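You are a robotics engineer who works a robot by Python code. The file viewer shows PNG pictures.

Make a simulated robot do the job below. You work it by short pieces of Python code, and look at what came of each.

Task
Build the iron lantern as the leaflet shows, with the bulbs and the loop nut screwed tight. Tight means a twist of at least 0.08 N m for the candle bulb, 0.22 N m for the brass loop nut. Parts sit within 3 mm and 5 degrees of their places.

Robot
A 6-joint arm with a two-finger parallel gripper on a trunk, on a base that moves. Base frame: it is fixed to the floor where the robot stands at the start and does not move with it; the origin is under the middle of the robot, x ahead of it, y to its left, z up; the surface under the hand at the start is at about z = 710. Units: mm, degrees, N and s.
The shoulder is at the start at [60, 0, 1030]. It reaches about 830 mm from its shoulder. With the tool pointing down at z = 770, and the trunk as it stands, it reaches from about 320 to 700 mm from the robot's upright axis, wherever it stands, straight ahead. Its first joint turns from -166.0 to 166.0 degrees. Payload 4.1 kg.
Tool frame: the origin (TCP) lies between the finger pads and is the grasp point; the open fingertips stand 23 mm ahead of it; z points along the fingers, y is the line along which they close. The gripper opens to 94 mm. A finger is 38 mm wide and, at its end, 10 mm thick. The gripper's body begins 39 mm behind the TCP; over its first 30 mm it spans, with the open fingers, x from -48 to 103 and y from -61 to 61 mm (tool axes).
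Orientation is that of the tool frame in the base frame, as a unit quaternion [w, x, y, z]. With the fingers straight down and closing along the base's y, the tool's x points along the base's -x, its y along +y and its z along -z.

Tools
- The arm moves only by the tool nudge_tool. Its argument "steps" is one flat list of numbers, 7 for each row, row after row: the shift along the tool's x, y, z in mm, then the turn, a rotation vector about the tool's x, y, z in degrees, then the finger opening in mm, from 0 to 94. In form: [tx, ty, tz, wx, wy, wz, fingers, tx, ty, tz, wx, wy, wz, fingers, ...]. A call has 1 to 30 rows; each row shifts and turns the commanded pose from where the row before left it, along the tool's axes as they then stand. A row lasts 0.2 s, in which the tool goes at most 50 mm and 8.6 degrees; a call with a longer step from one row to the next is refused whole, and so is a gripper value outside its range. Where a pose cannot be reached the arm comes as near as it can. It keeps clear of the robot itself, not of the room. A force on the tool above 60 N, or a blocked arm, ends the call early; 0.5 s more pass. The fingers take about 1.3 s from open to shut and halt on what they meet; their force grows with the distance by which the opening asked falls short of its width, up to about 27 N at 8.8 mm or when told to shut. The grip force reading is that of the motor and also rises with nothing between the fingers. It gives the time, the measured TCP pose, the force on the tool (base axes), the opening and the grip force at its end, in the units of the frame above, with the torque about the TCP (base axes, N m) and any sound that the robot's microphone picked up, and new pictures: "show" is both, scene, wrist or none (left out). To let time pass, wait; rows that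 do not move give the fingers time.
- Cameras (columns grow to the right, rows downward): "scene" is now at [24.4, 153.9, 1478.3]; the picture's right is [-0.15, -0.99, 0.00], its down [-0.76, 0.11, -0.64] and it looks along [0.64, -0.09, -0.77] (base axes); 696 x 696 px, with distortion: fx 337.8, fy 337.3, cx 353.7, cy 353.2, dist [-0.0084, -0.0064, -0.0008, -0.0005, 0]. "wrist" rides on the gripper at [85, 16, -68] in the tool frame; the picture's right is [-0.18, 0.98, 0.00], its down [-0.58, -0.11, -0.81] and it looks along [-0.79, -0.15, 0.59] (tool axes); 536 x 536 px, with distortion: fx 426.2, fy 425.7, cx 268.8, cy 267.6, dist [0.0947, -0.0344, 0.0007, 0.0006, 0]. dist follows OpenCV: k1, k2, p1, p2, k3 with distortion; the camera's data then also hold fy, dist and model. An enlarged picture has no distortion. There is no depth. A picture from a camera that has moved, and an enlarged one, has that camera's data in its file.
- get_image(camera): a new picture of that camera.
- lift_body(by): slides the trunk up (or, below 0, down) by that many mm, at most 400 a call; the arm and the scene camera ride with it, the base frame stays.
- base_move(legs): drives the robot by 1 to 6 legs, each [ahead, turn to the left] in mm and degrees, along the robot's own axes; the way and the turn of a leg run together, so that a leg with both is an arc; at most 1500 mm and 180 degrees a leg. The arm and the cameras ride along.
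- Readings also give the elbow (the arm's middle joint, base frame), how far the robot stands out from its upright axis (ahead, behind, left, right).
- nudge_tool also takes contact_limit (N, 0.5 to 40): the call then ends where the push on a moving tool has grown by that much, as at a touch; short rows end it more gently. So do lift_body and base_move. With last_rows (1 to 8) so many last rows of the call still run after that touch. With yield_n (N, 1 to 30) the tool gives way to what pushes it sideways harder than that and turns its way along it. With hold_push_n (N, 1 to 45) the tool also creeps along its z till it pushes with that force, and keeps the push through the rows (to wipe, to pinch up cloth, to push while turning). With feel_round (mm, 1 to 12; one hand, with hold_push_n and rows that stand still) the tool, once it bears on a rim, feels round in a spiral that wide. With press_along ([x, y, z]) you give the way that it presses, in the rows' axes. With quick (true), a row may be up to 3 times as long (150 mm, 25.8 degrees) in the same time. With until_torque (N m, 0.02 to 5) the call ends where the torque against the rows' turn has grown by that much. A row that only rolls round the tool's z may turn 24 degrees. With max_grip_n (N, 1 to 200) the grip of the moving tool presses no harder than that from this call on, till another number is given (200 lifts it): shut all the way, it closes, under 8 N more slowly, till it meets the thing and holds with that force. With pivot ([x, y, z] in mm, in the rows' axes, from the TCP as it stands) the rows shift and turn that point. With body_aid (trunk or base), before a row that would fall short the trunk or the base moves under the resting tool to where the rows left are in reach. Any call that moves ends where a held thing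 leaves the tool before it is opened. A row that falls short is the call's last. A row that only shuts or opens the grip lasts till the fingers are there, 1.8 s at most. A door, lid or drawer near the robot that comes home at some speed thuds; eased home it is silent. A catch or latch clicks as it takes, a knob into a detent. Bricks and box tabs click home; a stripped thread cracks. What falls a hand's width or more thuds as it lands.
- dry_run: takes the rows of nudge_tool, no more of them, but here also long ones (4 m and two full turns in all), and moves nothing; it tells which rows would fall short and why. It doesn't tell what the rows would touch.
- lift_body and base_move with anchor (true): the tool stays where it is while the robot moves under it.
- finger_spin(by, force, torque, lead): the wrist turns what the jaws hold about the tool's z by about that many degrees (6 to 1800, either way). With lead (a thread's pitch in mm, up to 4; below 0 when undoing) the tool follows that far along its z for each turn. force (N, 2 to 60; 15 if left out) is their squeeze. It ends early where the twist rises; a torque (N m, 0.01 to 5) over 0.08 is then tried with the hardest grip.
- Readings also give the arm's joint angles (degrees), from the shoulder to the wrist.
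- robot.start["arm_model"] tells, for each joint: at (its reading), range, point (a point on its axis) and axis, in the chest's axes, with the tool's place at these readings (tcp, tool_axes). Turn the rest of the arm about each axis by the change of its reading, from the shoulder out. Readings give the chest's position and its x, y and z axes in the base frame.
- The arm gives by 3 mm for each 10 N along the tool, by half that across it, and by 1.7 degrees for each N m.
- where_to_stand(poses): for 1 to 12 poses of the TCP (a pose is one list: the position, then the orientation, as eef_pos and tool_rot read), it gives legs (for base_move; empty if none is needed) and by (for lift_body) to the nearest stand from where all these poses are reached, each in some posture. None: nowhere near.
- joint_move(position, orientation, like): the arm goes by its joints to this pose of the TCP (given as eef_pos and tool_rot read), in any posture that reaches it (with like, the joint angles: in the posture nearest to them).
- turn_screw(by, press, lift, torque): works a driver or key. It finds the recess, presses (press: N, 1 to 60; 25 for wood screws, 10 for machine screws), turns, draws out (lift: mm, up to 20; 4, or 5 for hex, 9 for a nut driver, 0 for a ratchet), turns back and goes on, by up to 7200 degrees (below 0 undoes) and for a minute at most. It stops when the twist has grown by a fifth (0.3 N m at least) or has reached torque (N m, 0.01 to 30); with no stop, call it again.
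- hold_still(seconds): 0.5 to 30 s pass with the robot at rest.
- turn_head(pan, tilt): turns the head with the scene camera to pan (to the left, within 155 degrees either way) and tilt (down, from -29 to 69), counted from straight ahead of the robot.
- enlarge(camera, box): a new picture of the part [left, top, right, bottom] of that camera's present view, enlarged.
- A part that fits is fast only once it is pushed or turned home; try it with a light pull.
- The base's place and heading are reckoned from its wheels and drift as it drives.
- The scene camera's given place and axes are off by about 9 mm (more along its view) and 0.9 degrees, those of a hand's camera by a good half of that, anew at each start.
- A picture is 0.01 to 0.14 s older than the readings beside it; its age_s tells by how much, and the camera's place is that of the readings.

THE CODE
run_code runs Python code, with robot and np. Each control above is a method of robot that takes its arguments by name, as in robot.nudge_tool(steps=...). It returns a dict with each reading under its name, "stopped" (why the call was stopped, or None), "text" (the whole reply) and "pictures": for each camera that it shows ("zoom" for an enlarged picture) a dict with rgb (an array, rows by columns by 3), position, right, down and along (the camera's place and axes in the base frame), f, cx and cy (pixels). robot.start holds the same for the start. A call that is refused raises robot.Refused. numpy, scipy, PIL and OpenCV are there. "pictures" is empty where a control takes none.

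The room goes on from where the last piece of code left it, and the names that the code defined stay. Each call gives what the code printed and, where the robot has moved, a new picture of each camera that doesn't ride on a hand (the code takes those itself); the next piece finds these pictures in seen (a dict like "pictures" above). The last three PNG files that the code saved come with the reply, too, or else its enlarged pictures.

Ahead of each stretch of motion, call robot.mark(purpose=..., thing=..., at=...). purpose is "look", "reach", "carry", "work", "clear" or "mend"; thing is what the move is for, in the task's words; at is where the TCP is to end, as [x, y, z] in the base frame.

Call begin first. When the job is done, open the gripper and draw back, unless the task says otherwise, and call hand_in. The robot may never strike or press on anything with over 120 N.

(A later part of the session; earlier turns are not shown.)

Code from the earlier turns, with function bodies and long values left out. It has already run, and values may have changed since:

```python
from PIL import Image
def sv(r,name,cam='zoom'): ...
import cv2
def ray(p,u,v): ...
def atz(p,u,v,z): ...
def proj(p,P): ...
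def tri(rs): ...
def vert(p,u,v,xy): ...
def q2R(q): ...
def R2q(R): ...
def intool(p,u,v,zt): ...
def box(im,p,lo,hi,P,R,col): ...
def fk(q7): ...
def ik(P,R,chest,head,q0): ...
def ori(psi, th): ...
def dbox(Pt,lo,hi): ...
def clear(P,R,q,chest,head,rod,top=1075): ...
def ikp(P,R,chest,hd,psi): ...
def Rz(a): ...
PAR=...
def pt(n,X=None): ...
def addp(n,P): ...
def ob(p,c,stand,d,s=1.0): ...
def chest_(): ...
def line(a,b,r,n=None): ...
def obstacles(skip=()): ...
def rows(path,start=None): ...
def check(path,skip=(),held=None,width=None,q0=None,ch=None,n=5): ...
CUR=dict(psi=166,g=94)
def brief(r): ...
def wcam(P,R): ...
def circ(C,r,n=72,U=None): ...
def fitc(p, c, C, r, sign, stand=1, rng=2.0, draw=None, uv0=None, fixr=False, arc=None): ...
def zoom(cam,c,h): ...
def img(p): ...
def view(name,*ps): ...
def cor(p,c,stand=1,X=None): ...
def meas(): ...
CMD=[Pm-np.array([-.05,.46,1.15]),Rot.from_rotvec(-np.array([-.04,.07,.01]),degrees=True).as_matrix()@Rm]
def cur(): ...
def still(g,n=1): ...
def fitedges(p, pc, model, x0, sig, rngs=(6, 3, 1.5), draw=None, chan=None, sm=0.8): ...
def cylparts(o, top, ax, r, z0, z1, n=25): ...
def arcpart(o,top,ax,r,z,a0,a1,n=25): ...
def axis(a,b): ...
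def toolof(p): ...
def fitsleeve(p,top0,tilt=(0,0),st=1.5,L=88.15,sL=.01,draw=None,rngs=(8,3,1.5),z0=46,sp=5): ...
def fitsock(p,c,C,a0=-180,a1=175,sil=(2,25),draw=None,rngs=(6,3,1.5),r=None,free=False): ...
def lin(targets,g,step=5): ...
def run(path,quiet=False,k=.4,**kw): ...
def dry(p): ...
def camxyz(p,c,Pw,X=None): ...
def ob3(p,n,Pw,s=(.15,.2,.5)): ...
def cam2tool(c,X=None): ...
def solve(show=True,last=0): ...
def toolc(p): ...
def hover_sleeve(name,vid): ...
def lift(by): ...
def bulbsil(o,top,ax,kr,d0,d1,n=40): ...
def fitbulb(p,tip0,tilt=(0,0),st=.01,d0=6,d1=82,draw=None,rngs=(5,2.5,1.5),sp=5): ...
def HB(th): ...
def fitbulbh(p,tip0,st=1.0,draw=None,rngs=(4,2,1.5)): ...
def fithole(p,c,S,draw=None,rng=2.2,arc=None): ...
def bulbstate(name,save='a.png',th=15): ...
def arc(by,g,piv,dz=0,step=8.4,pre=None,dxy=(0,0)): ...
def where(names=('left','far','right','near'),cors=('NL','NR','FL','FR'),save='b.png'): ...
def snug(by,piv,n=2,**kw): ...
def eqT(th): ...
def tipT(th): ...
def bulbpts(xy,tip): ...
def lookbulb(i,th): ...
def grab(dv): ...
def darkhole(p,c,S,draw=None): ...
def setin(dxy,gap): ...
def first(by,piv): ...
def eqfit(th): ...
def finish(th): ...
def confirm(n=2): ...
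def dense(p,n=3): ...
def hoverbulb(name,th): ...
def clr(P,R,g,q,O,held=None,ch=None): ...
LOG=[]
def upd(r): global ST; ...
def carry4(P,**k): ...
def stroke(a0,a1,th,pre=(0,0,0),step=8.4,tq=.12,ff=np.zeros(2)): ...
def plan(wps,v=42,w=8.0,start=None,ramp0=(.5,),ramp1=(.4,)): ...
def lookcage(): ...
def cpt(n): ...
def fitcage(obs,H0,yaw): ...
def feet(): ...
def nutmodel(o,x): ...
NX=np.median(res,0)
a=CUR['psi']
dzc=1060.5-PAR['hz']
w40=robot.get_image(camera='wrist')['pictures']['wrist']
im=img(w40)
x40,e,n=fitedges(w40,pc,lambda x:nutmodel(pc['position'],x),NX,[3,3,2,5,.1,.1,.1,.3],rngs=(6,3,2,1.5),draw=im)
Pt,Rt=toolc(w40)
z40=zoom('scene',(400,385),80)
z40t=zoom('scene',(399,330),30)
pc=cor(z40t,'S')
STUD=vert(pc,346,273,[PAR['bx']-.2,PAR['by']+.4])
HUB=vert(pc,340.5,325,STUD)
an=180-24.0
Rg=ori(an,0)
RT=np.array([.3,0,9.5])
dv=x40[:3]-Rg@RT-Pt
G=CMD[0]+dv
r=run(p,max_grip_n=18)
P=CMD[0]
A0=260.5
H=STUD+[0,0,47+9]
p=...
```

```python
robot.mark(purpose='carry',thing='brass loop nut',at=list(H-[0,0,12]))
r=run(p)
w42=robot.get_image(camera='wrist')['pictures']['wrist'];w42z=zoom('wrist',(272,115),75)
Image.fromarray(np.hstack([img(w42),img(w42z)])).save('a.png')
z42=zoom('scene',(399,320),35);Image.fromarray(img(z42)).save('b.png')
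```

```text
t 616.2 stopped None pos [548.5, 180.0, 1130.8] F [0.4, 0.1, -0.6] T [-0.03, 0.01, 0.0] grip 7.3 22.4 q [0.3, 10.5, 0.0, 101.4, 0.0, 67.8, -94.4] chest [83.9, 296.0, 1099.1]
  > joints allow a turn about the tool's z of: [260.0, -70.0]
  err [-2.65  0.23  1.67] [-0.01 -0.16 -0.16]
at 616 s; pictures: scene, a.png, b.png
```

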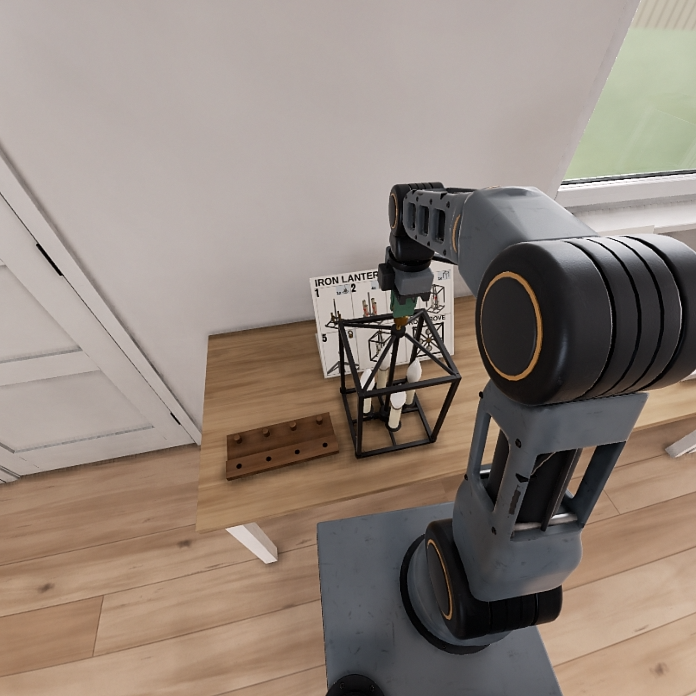

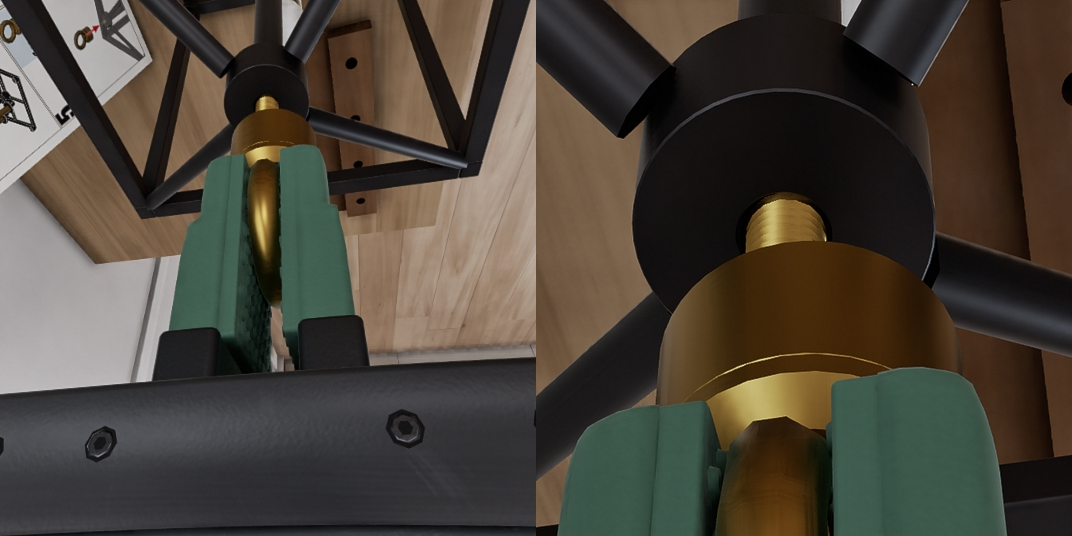

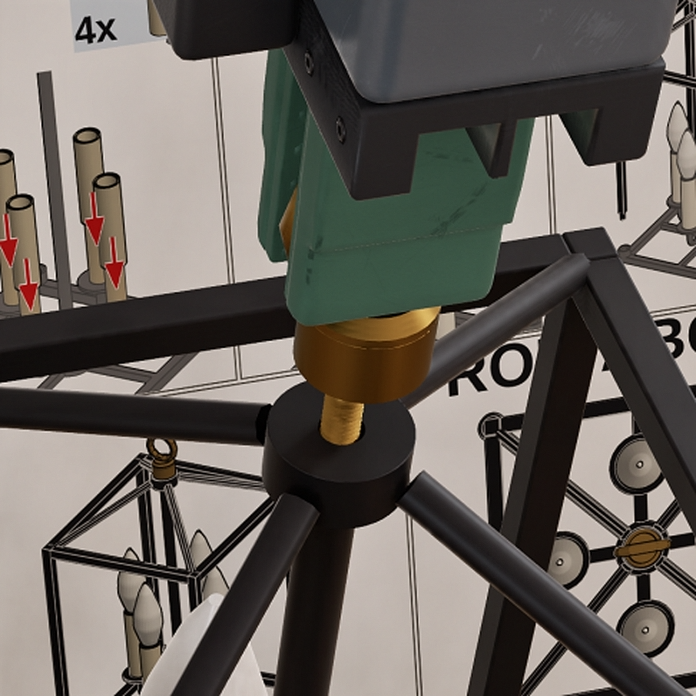

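```python
def nutoff(wz,zs,save='a.png'):
    ax=axis(0,0);Pt,Rt=toolc(wz);ims=[];RN=[];RSt=[]
    for p_,c in ((wz,'W'),(zs,'S')):
        pc=cor(p_,c);o=pc['position'];I=img(p_);im=I.copy()
        g=np.clip((I[...,0].astype(float)-I[...,2])/(I[...,0]+12.)*400,0,255);q=dict(p_);q['rgb']=np.stack([g]*3,2)
        xn,e,n=fitedges(q,pc,lambda x:[arcpart(o,x,ax,13.23,0,-85,85,40)]+cylparts(o,x,ax,13.23,-7,-1,8),Pt+Rt@[0,0,46.5],[5,5,.01],rngs=(16,8,3,2),draw=im)
        xs,e2,n=fitedges(q,pc,lambda x:[arcpart(o,x,ax,4.75,0,-45,45,14)]+cylparts(o,x,ax,3.95,-3,0,10),HUB,[5,5,.01],rngs=(14,7,3,2),draw=im)
        print(c,xn,xs,'off',xn-xs,e,e2);RN.append(ray(pc,*proj(pc,xn)[0]));RSt.append(ray(pc,*proj(pc,xs)[0]))
        u=proj(pc,xs+[0,0,10])[0].astype(int);h_=200 if c=='W' else 110;ims.append(cv2.resize(im[u[1]-h_:u[1]+h_,u[0]-h_:u[0]+h_],(700,700)))
    N_,S_=tri(RN),tri(RSt);print(N_,S_,'OFF',N_[0]-S_[0],'nut in tool',Rt.T@(N_[0]-Pt));Image.fromarray(np.hstack(ims)).save(save);return N_[0]-S_[0]
off=nutoff(w42z,z42)
```

```text
W [ 549.    177.71 1083.14] [ 551.57  178.18 1060.57] off [-2.57 -0.47 22.58] 0.49 0.3
S [ 548.1   179.23 1083.14] [ 550.58  179.83 1060.57] off [-2.48 -0.6  22.58] 0.29 0.2
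(array([ 549.27,  178.57, 1081.91]), [np.float64(0.04570109450968732), np.float64(0.04570109450948639)]) (array([ 551.89,  179.06, 1059.08]), [np.float64(0.024467882656165032), np.float64(0.024467882656257937)]) OFF [-2.62 -0.49 22.83] nut in tool [ 0.38 -0.18 47.75]
at 616 s; pictures: a.png
```

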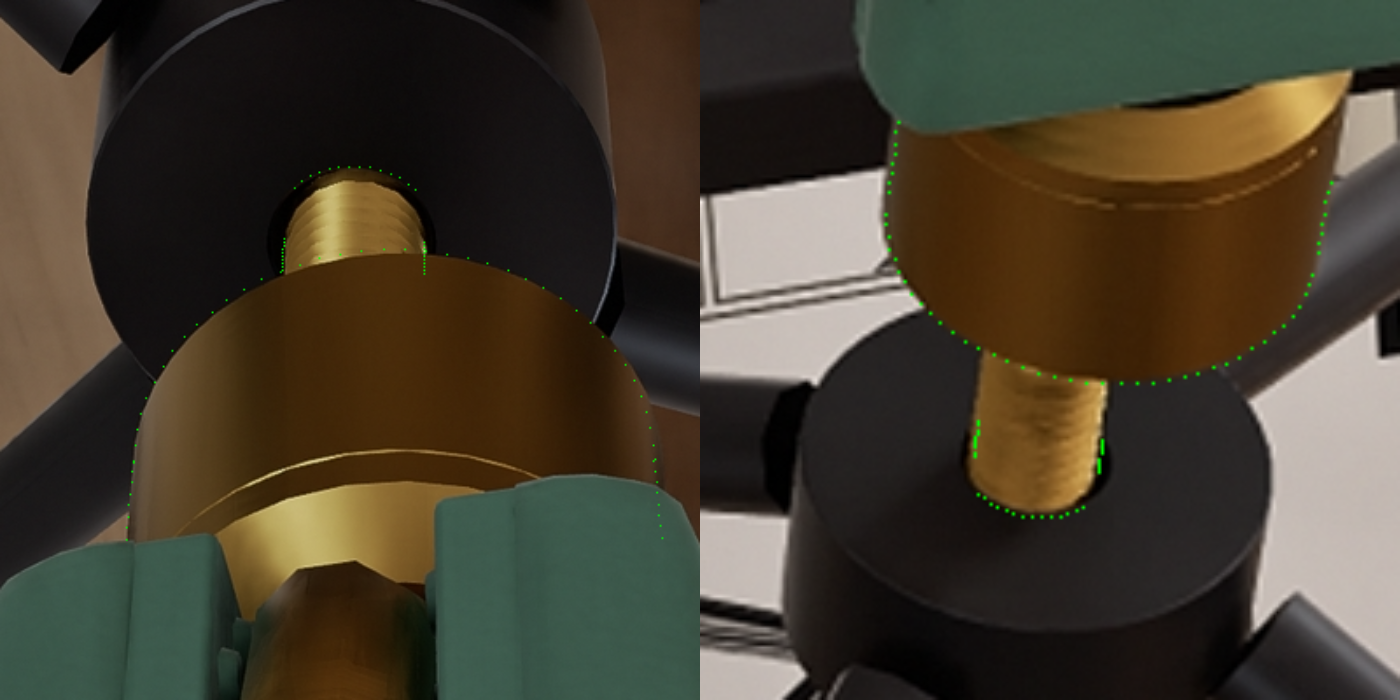

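```python
P=CMD[0]+[2.7,.5,0];R=CMD[1];a=CUR['psi']
p=[(P-[1.2,.2,2],R,0,a),(P-[0,0,4.5],R,0,a)]+[(P-[0,0,z_],R,0,a) for z_ in np.arange(6.5,22,1.5)]
r=run(p,contact_limit=3,k=.3)
w43z=zoom('wrist',(272,125),75);z43=zoom('scene',(399,320),35)
Image.fromarray(np.hstack([img(w43z),img(z43)[100:636,80:616]])).save('a.png')
def nutgap(zs,guess):
    pc=cor(zs,'S');o=pc['position'];I=img(zs);ax=axis(0,0);g=np.clip((I[...,0].astype(float)-I[...,2])/(I[...,0]+12.)*400,0,255);q=dict(zs);q['rgb']=np.stack([g]*3,2)
    B=np.array([550.58,179.83,1060.57]);xn,e,n=fitedges(q,pc,lambda x:[arcpart(o,x,ax,13.23,0,-85,85,40)]+cylparts(o,x,ax,13.23,-7,-1,8),B+[0,0,guess],[5,5,.01],rngs=(18,8,3,2))
    V=vert(pc,*proj(pc,xn)[0],B);print('nut bottom over hub',V-B,e);return V[2]-B[2]
gap=nutgap(z43,meas()[0][2]-47.75-1059.5)
```

```text
t 619.2 stopped stopped in row 12: the force on the tool changed by as much as was asked; the commanded pose now lies on the row's line, as far along as the tool got pos [550.5, 180.0, 1112.7] F [-0.3, 0.1, 0.2] T [-0.02, 0.0, -0.02] grip 7.3 16.0 q [0.1, 12.0, 0.0, 102.6, 0.0, 65.3, -94.2] chest [83.8, 295.9, 1099.1]
  > joints allow a turn about the tool's z of: [260.0, -70.0]
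  > stopped in row 12: the force on the tool changed by as much as was asked; the commanded pose now lies on the row's line, as far along as the tool got
  err [-2.29 -0.36  0.02] [ 0.08 -0.02 -0.09]
nut bottom over hub [0.17 0.27 4.54] 0.39
at 619 s; pictures: scene, a.png
```

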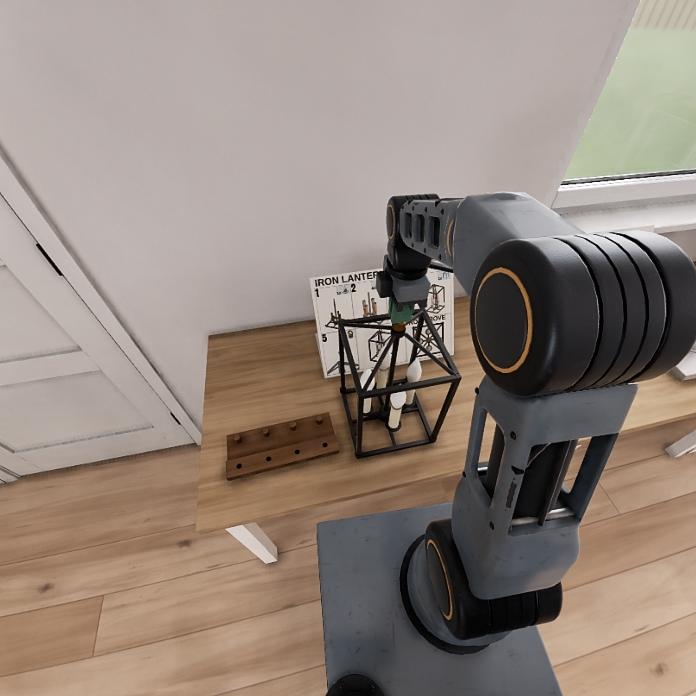

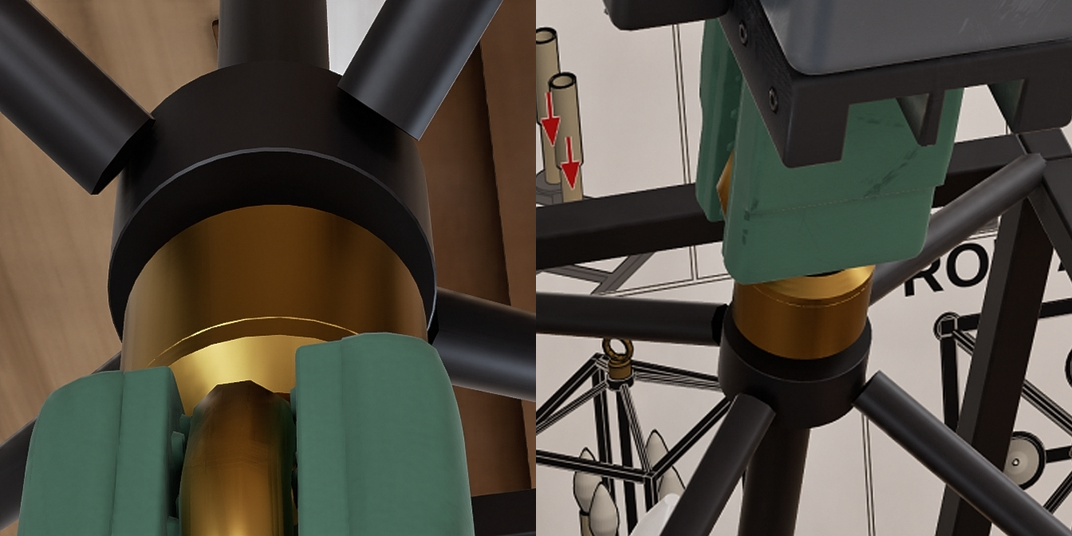

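```python
def roll(by,g,step=15,P=None):
    P0_,R=cur();P=P0_ if P is None else P;n=int(np.ceil(abs(by)/step+1));wt=np.ones(n);wt[0]=wt[-1]=.5;t=np.cumsum(wt)/wt.sum()
    return [(P,R@Rz(-by*k),g,CUR['psi']+by*k) for k in t]
_rows=rows
def rows(path,start=None): return [0. if abs(v)<1e-7 else v for v in _rows(path,start)]
robot.mark(purpose='work',thing='brass loop nut',at=list(CMD[0]-[0,0,4.5]))
P=CMD[0]-[0,0,1.4];p=[(P,CMD[1],0,CUR['psi'])]+roll(-258,0,14,P);p+=[p[-1]]*3;dry(p)
r=run(p,until_torque=.2,k=.2);assert not r['stopped'];F=np.array(r['mean force'])
z43=zoom('scene',(399,320),35);gap=nutgap(z43,3.6)
r=run([(CMD[0]+np.r_[.15*F[:2],.33*(F[2]+3)],CMD[1],0,CUR['psi'])]*4,k=.2)
w43z=zoom('wrist',(272,125),75);z43=zoom('scene',(399,320),35);gap=nutgap(z43,3.6)
Image.fromarray(np.hstack([img(w43z),img(z43)[100:636,80:616]])).save('a.png')
```

```text
t 624.0 stopped None pos [551.0, 179.5, 1111.9] F [-4.7, -3.3, 1.7] T [0.01, -0.04, 0.05] grip 7.3 16.1 q [0.1, 12.1, 0.0, 102.7, -0.1, 65.2, 163.9] chest [82.7, 296.2, 1098.7]
  > mean force: [-4.92, -3.78, 2.31]
  > joints allow a turn about the tool's z of: [0.0, -330.0]
  err [-1.1  -0.75  0.61] [-0.02 -0.04 -0.23]
nut bottom over hub [0.23 0.35 3.71] 0.41
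t 624.9 stopped None pos [551.0, 179.5, 1111.9] F [-2.8, -2.8, -2.3] T [-0.02, -0.02, 0.02] grip 7.3 15.8 q [0.2, 12.1, 0.0, 102.8, 0.0, 65.2, 163.8] chest [83.1, 296.3, 1098.7]
  > mean force: [-3.94, -2.0, -2.05]
  > joints allow a turn about the tool's z of: [0.0, -330.0]
  err [-0.15 -0.04 -1.26] [-0.02  0.08 -0.19]
nut bottom over hub [0.2  0.31 3.75] 0.41
at 625 s; pictures: scene, a.png
```

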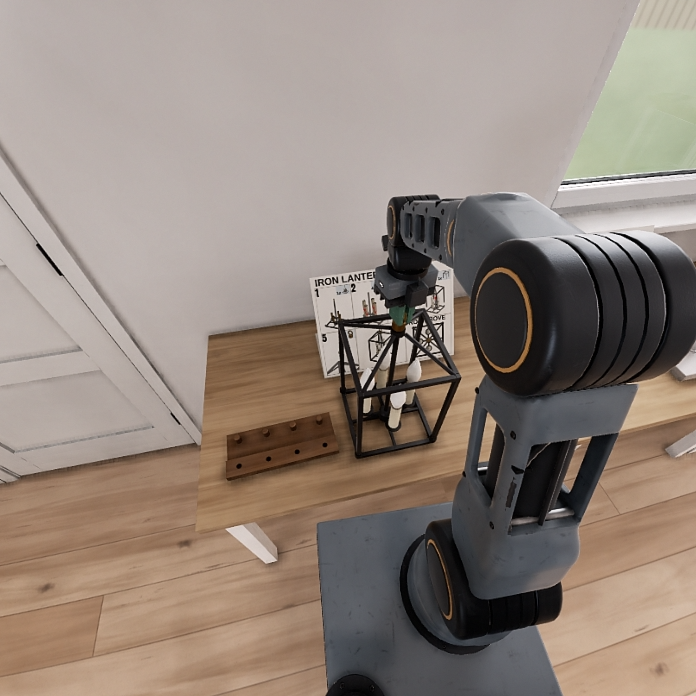

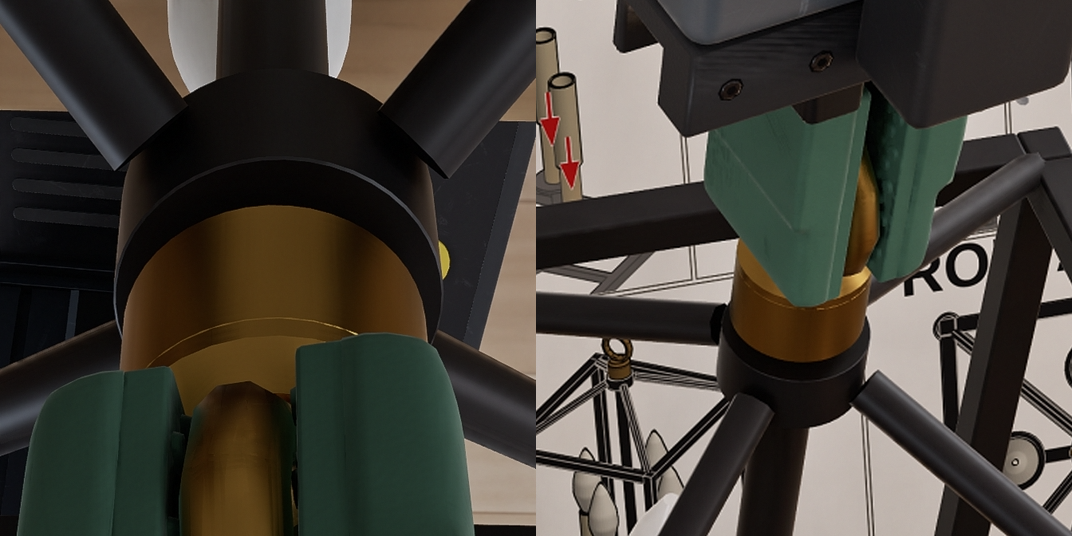

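```python
def nuttool():
    wz=zoom('wrist',(272,140),75);pc=cor(wz,'W');o=pc['position'];Pt,Rt=toolc(wz);I=img(wz);ax=Rt[:,2]
    g=np.clip((I[...,0].astype(float)-I[...,2])/(I[...,0]+12.)*400,0,255);q=dict(wz);q['rgb']=np.stack([g]*3,2)
    xn,e,n=fitedges(q,pc,lambda x:[arcpart(o,Pt+Rt@x,ax,13.23,0,-70,70,40)],[0,0,47.75],[5,5,.01],rngs=(18,8,3,2))
    return xn
def nutstroke(by=-180,step=14,dz=0,tq=.2):
    r=run(still(50),quiet=True,k=0);A=nuttool()
    r=run(roll(180,50,20),quiet=True,k=0);B=nuttool();assert not r['stopped']
    d=np.clip((B-A)/2,-1.2,1.2);P=CMD[0]+CMD[1]@d+[0,0,dz]
    r=run([(P,CMD[1],40,CUR['psi'])]+[(P,CMD[1],0,CUR['psi'])]*5,quiet=True,k=0,max_grip_n=18);F0=np.array(r['mean force']);assert 6<r['grip_width']<9,r['text']
    P=CMD[0]+np.r_[.12*F0[:2],-.5];p=[(P,CMD[1],0,CUR['psi'])]+roll(by,0,step,P);p+=[p[-1]]*2
    r=run(p,quiet=True,k=0,until_torque=tq);F1=np.array(r.get('mean force',r['wrist_force']))
    print('t',r['t'],'A',A,'B',B,'F0',F0,'F1',F1,'T',r['ft_torque'],'g',r['grip_width'],r['gripper_force'],'pos',r['eef_pos'],'J7',r['joint angles'][6]);return r,F1
TOT=258
r,F1=nutstroke(dz=-.6);TOT+=180
gap=nutgap(zoom('scene',(399,320),35),gap-.6)
if not r['stopped'] and np.linalg.norm(F1)<6:
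    r,F1=nutstroke();TOT+=180
w43z=zoom('wrist',(272,125),75);z43=zoom('scene',(399,320),35);gap=nutgap(z43,gap-.6)
Image.fromarray(np.hstack([img(w43z),img(z43)[100:636,80:616]])).save('a.png');print(TOT)
```

```text
t 634.7 A [-0.58  1.02 47.75] B [ 1.23 -0.94 47.75] F0 [-0.19 -0.19 -0.09] F1 [ 0.22 -0.43 -0.23] T [0.0, 0.02, -0.04] g 7.5 22.4 pos [551.0, 179.8, 1111.0] J7 163.9
nut bottom over hub [0.17 0.27 3.05] 0.4
t 644.5 A [ 0.08  0.21 47.75] B [ 0.08 -0.03 47.75] F0 [-0.21  0.18  0.45] F1 [ 3.63  1.51 -0.15] T [0.01, 0.01, 0.03] g 7.4 22.9 pos [551.1, 180.4, 1110.2] J7 164.2
nut bottom over hub [0.17 0.25 2.48] 0.41
618
at 645 s; pictures: scene, a.png
```

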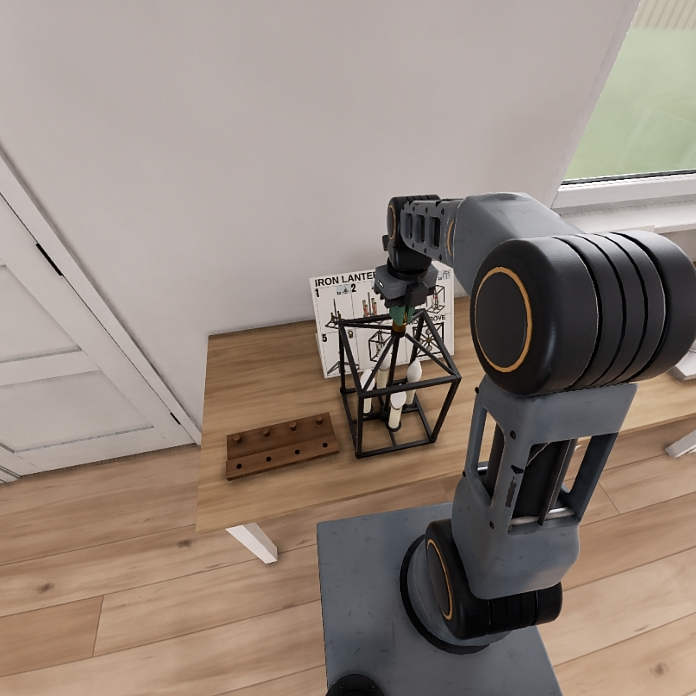

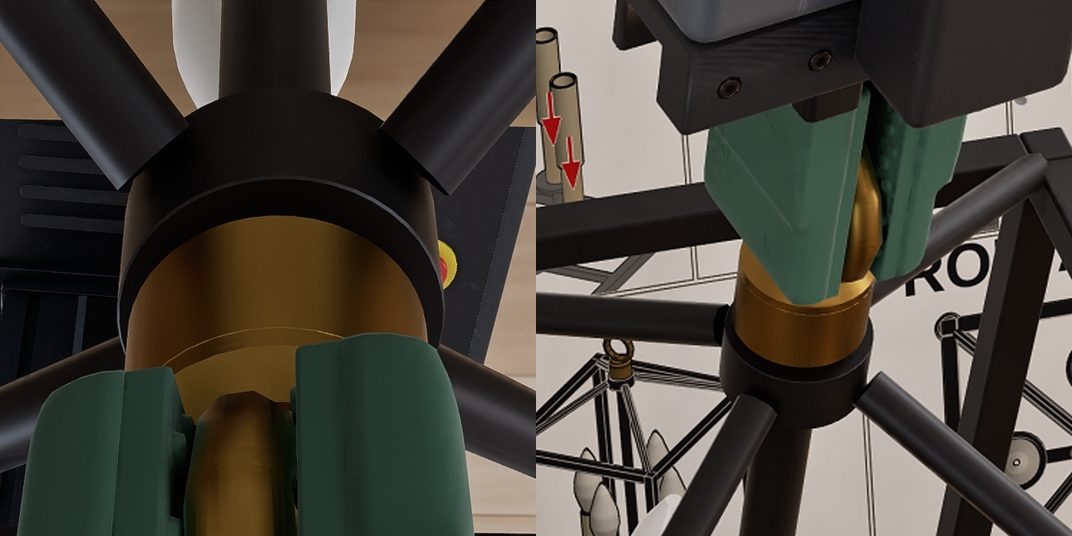

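```python
for i in range(6):
    r,F1=nutstroke(step=14 if TOT<900 else 7,tq=.2);TOT+=182.5-CUR['psi']
    gap=nutgap(zoom('scene',(399,320),35),gap-.5)
    if r['stopped'] or np.linalg.norm(F1)>7 or abs(r['ft_torque'][2])>.15: break
w43z=zoom('wrist',(272,125),75);z43=zoom('scene',(399,320),35)
Image.fromarray(np.hstack([img(w43z),img(z43)[100:636,80:616]])).save('a.png');print(TOT,CUR)
```

```text
t 654.3 A [ 1.2  -0.54 47.75] B [ 0.04 -0.03 47.75] F0 [ 0.12 -0.36  0.21] F1 [-3.    1.25  0.09] T [-0.02, -0.06, 0.06] g 7.4 22.7 pos [551.9, 179.5, 1110.2] J7 164.0
nut bottom over hub [0.19 0.29 1.89] 0.41
t 664.6 A [-0.15 -0.2  47.75] B [ 0.91 -0.38 47.75] F0 [-0.09  0.45  0.71] F1 [ 0.03 -0.02 -0.17] T [0.0, 0.03, -0.06] g 7.3 22.3 pos [550.5, 180.5, 1109.8] J7 163.8
nut bottom over hub [0.19 0.3  1.22] 0.46
t 677.5 A [ 0.77  0.26 47.75] B [-0.1   0.18 47.75] F0 [-0.13 -0.17  0.61] F1 [-3.98 -1.07  0.24] T [-0.01, 0.01, 0.04] g 7.4 22.3 pos [550.6, 178.6, 1109.7] J7 163.8
nut bottom over hub [0.28 0.43 0.63] 0.34
t 690.2 A [-0.12 -0.12 47.75] B [ 1.4  -0.39 47.75] F0 [-0.23  0.    0.43] F1 [ 3.   -0.88  0.01] T [0.01, 0.07, 0.06] g 7.6 16.4 pos [551.1, 179.7, 1108.6] J7 163.7
nut bottom over hub [ 0.24  0.37 -0.05] 0.4
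t 700.5 stopped stopped in row 19: the torque grew by the amount asked; the commanded pose is now the measured one pos [550.6, 180.2, 1108.3] F [0.5, 0.6, 0.8] T [0.01, 0.02, -0.04] grip 7.4 16.6 q [0.1, 12.3, 0.0, 103.0, 0.0, 64.7, 93.4] chest [83.5, 297.3, 1098.3]
  > joints allow a turn about the tool's z of: [80.0, -260.0]
  > stopped in row 19: the torque grew by the amount asked; the commanded pose is now the measured one
  err [ 0.42  1.97 -0.51] [-0.01  0.06 -0.01]
t 700.5 A [ 0.65  0.42 47.75] B [ 0.04 -0.13 47.75] F0 [-0.21  1.09  0.29] F1 [0.5 0.6 0.8] T [0.01, 0.02, -0.04] g 7.4 16.6 pos [550.6, 180.2, 1108.3] J7 93.4
nut bottom over hub [ 0.21  0.32 -0.49] 0.2
1447.5576923076922 {'psi': np.float64(72.94230769230775), 'g': 0}
at 701 s; pictures: scene, a.png
```

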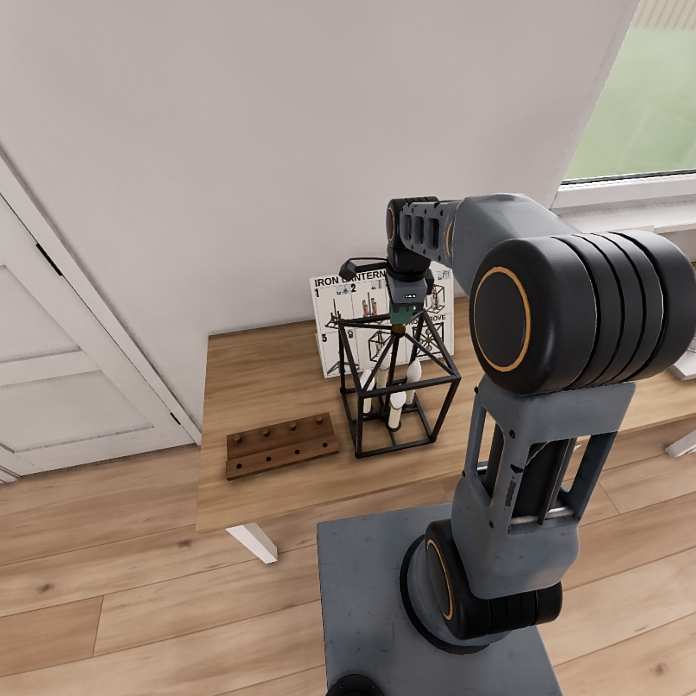

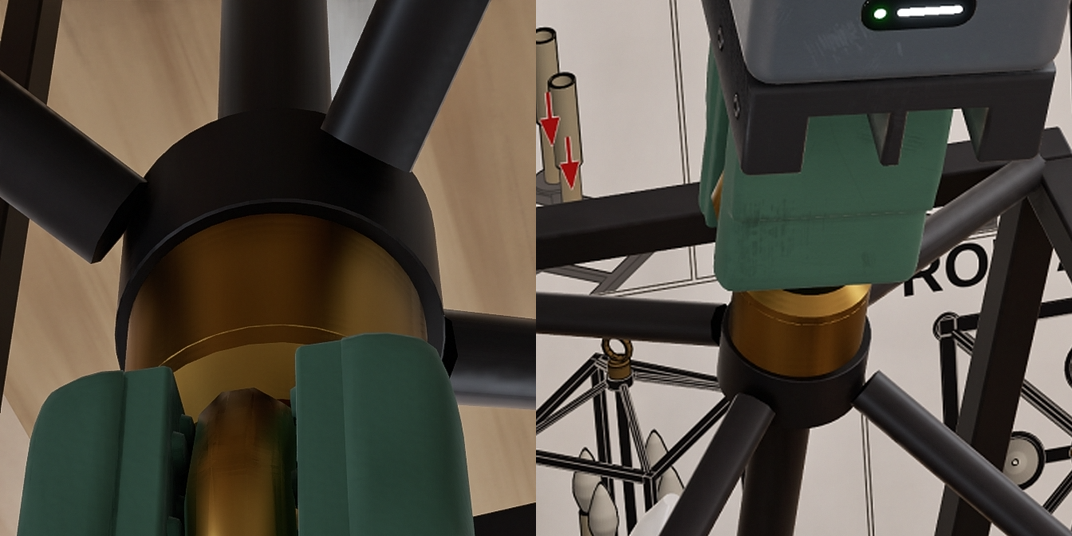

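```python
Z0=np.zeros(3)
r=snug(-3,Z0,n=3,max_grip_n=200)
for i in range(8):
    if r['ft_torque'][2]>=.32: break
    r=snug(-2,Z0)
tw=confirm(2);print(CUR)
```

```text
snug -3 T [0.0, 0.0, 0.16] F [-0.48, -0.86, 0.3] g 7.4 16.8 rot err [0.08 0.13 0.69]
snug -2 T [0.05, 0.0, 0.24] F [0.52, -0.46, -0.07] g 7.4 16.2 rot err [-0.07  0.16  0.72]
snug -2 T [-0.04, 0.03, 0.22] F [-0.68, 0.03, 0.26] g 7.4 16.8 rot err [-0.    0.07  0.98]
snug -2 T [0.05, 0.02, 0.35] F [0.12, -0.49, 0.32] g 7.4 17.0 rot err [0.09 0.13 0.66]
twist [0.29, 0.22]
{'psi': np.float64(63.94230769230775), 'g': 0}
at 705 s; pictures: scene
```

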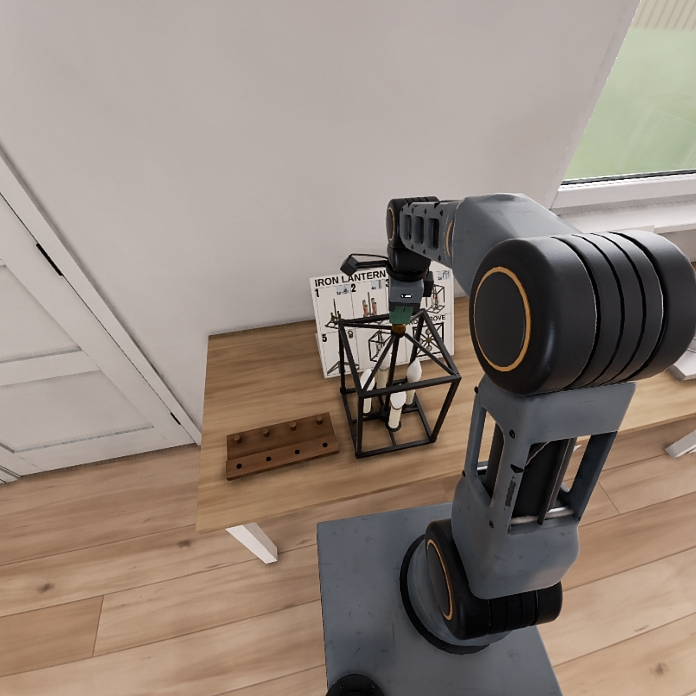

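```python
r=snug(-4,Z0,n=4);tw=confirm(2)
z=where(names=());print([l for t in LOG for l in t.split('\n') if not l.startswith(('t:','eef_pos','tool_rot','wrist_force','mean force','ft_torque','grip','joint','elbow','trunk','robot x','stands','chest','head'))])
```

```text
snug -4 T [0.0, -0.02, 0.43] F [-0.1, -0.05, 0.58] g 7.4 16.7 rot err [ 0.06 -0.03  0.74]
twist [0.36, 0.36]
["stopped in row 11: the force on the tool changed by as much as was asked; the commanded pose now lies on the row's line, as far along as the tool got", 'stopped in row 15: the torque grew by the amount asked; the commanded pose is now the measured one', "stopped in row 17: the force on the tool changed by as much as was asked; the commanded pose now lies on the row's line, as far along as the tool got", "stopped in row 12: the force on the tool changed by as much as was asked; the commanded pose now lies on the row's line, as far along as the tool got", 'stopped in row 19: the torque grew by the amount asked; the commanded pose is now the measured one']
at 708 s; pictures: scene, b.png
```

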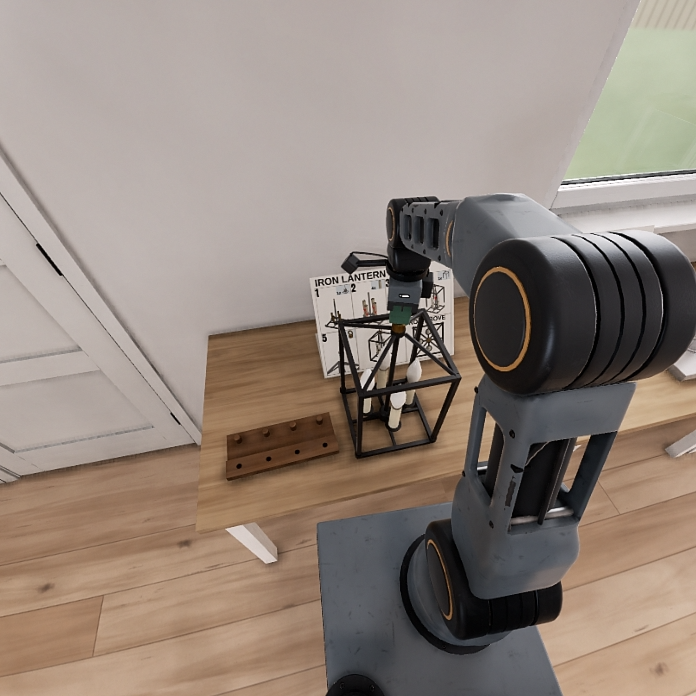

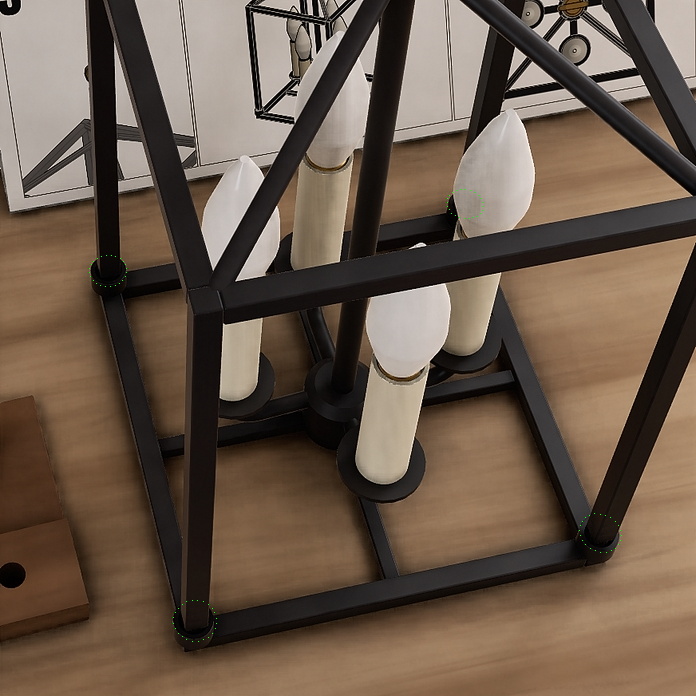

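```python
P=CMD[0].copy();a=CUR['psi'];E=np.array([470,130,1230.])
robot.mark(purpose='clear',thing='brass loop nut',at=list(E))
r=run(still(50),quiet=True,k=.5);print(r['grip_width'],r['ft_torque'])
p=plan([(P+[0,0,60],a,0,65),(E,a+12,0,90)],v=36,ramp0=(.4,.7),ramp1=(.6,.3));check(p,n=2);dry(p)
r=run(p)
zf=zoom('scene',(398,383),84);Image.fromarray(img(zf)).save('a.png')
zf2=zoom('scene',(399,322),30);Image.fromarray(img(zf2)).save('b.png')
```

```text
50.0 [-0.02, 0.04, -0.03]
rows 7 ikerr 0.0 qmin [ 0. -2. 95. -0. 67. 83.] qmax [ 11.  11. 102.   0.  83. 106.] maxstep [4. 4. 4. 0. 6. 8.]
[(('fing', 'rod'), (33, 0)), (('fing', 'cage'), (40, 0))]
t 710.8 stopped None pos [470.3, 130.9, 1230.6] F [0.3, -0.6, 0.1] T [0.0, 0.01, 0.05] grip 88.9 0.1 q [10.9, -2.4, 0.0, 99.2, -0.1, 82.9, 83.2] chest [83.7, 297.3, 1098.3]
  > joints allow a turn about the tool's z of: [90.0, -250.0]
  err [0.3 0.9 0.6] [-0.09 -0.07  0.08]
at 711 s; pictures: scene, a.png, b.png
```

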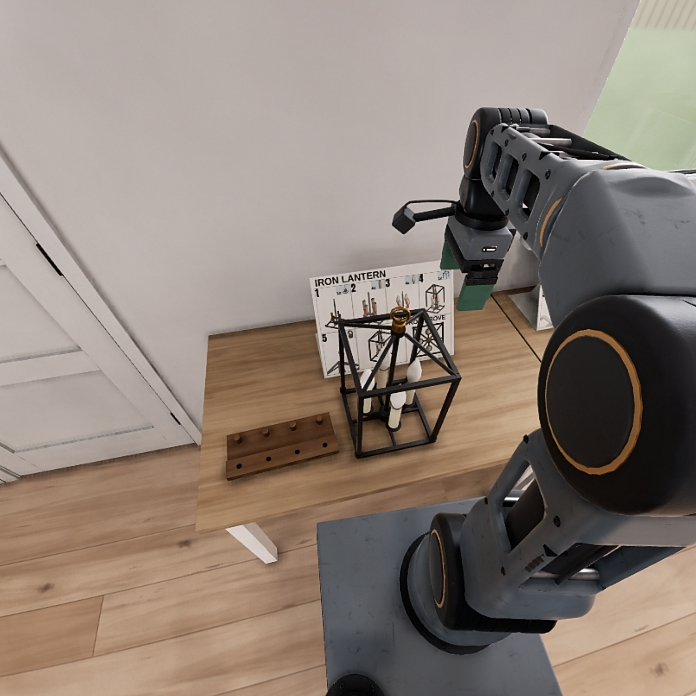

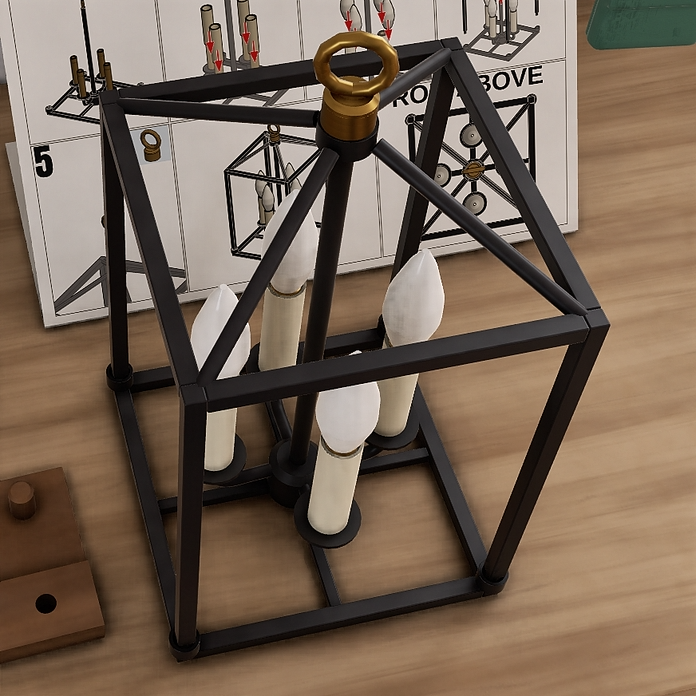

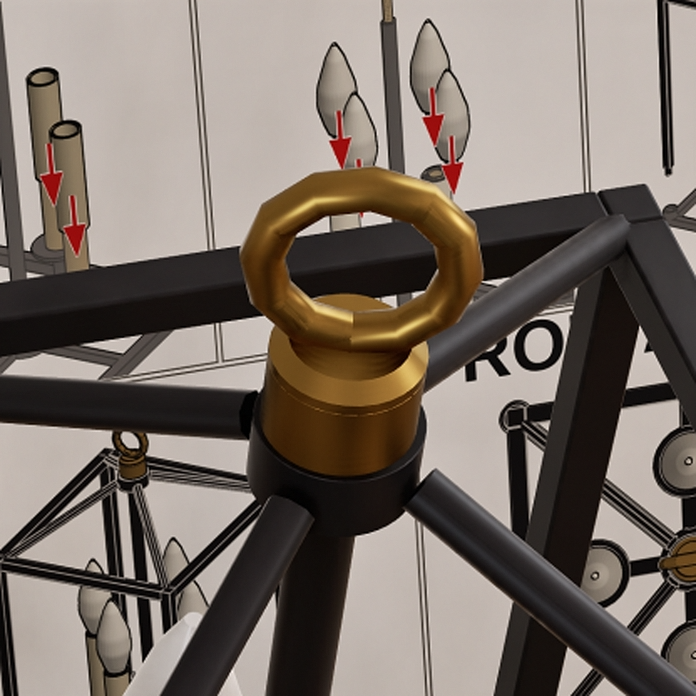

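Request:
hand_in()

```text
Handed in.
```

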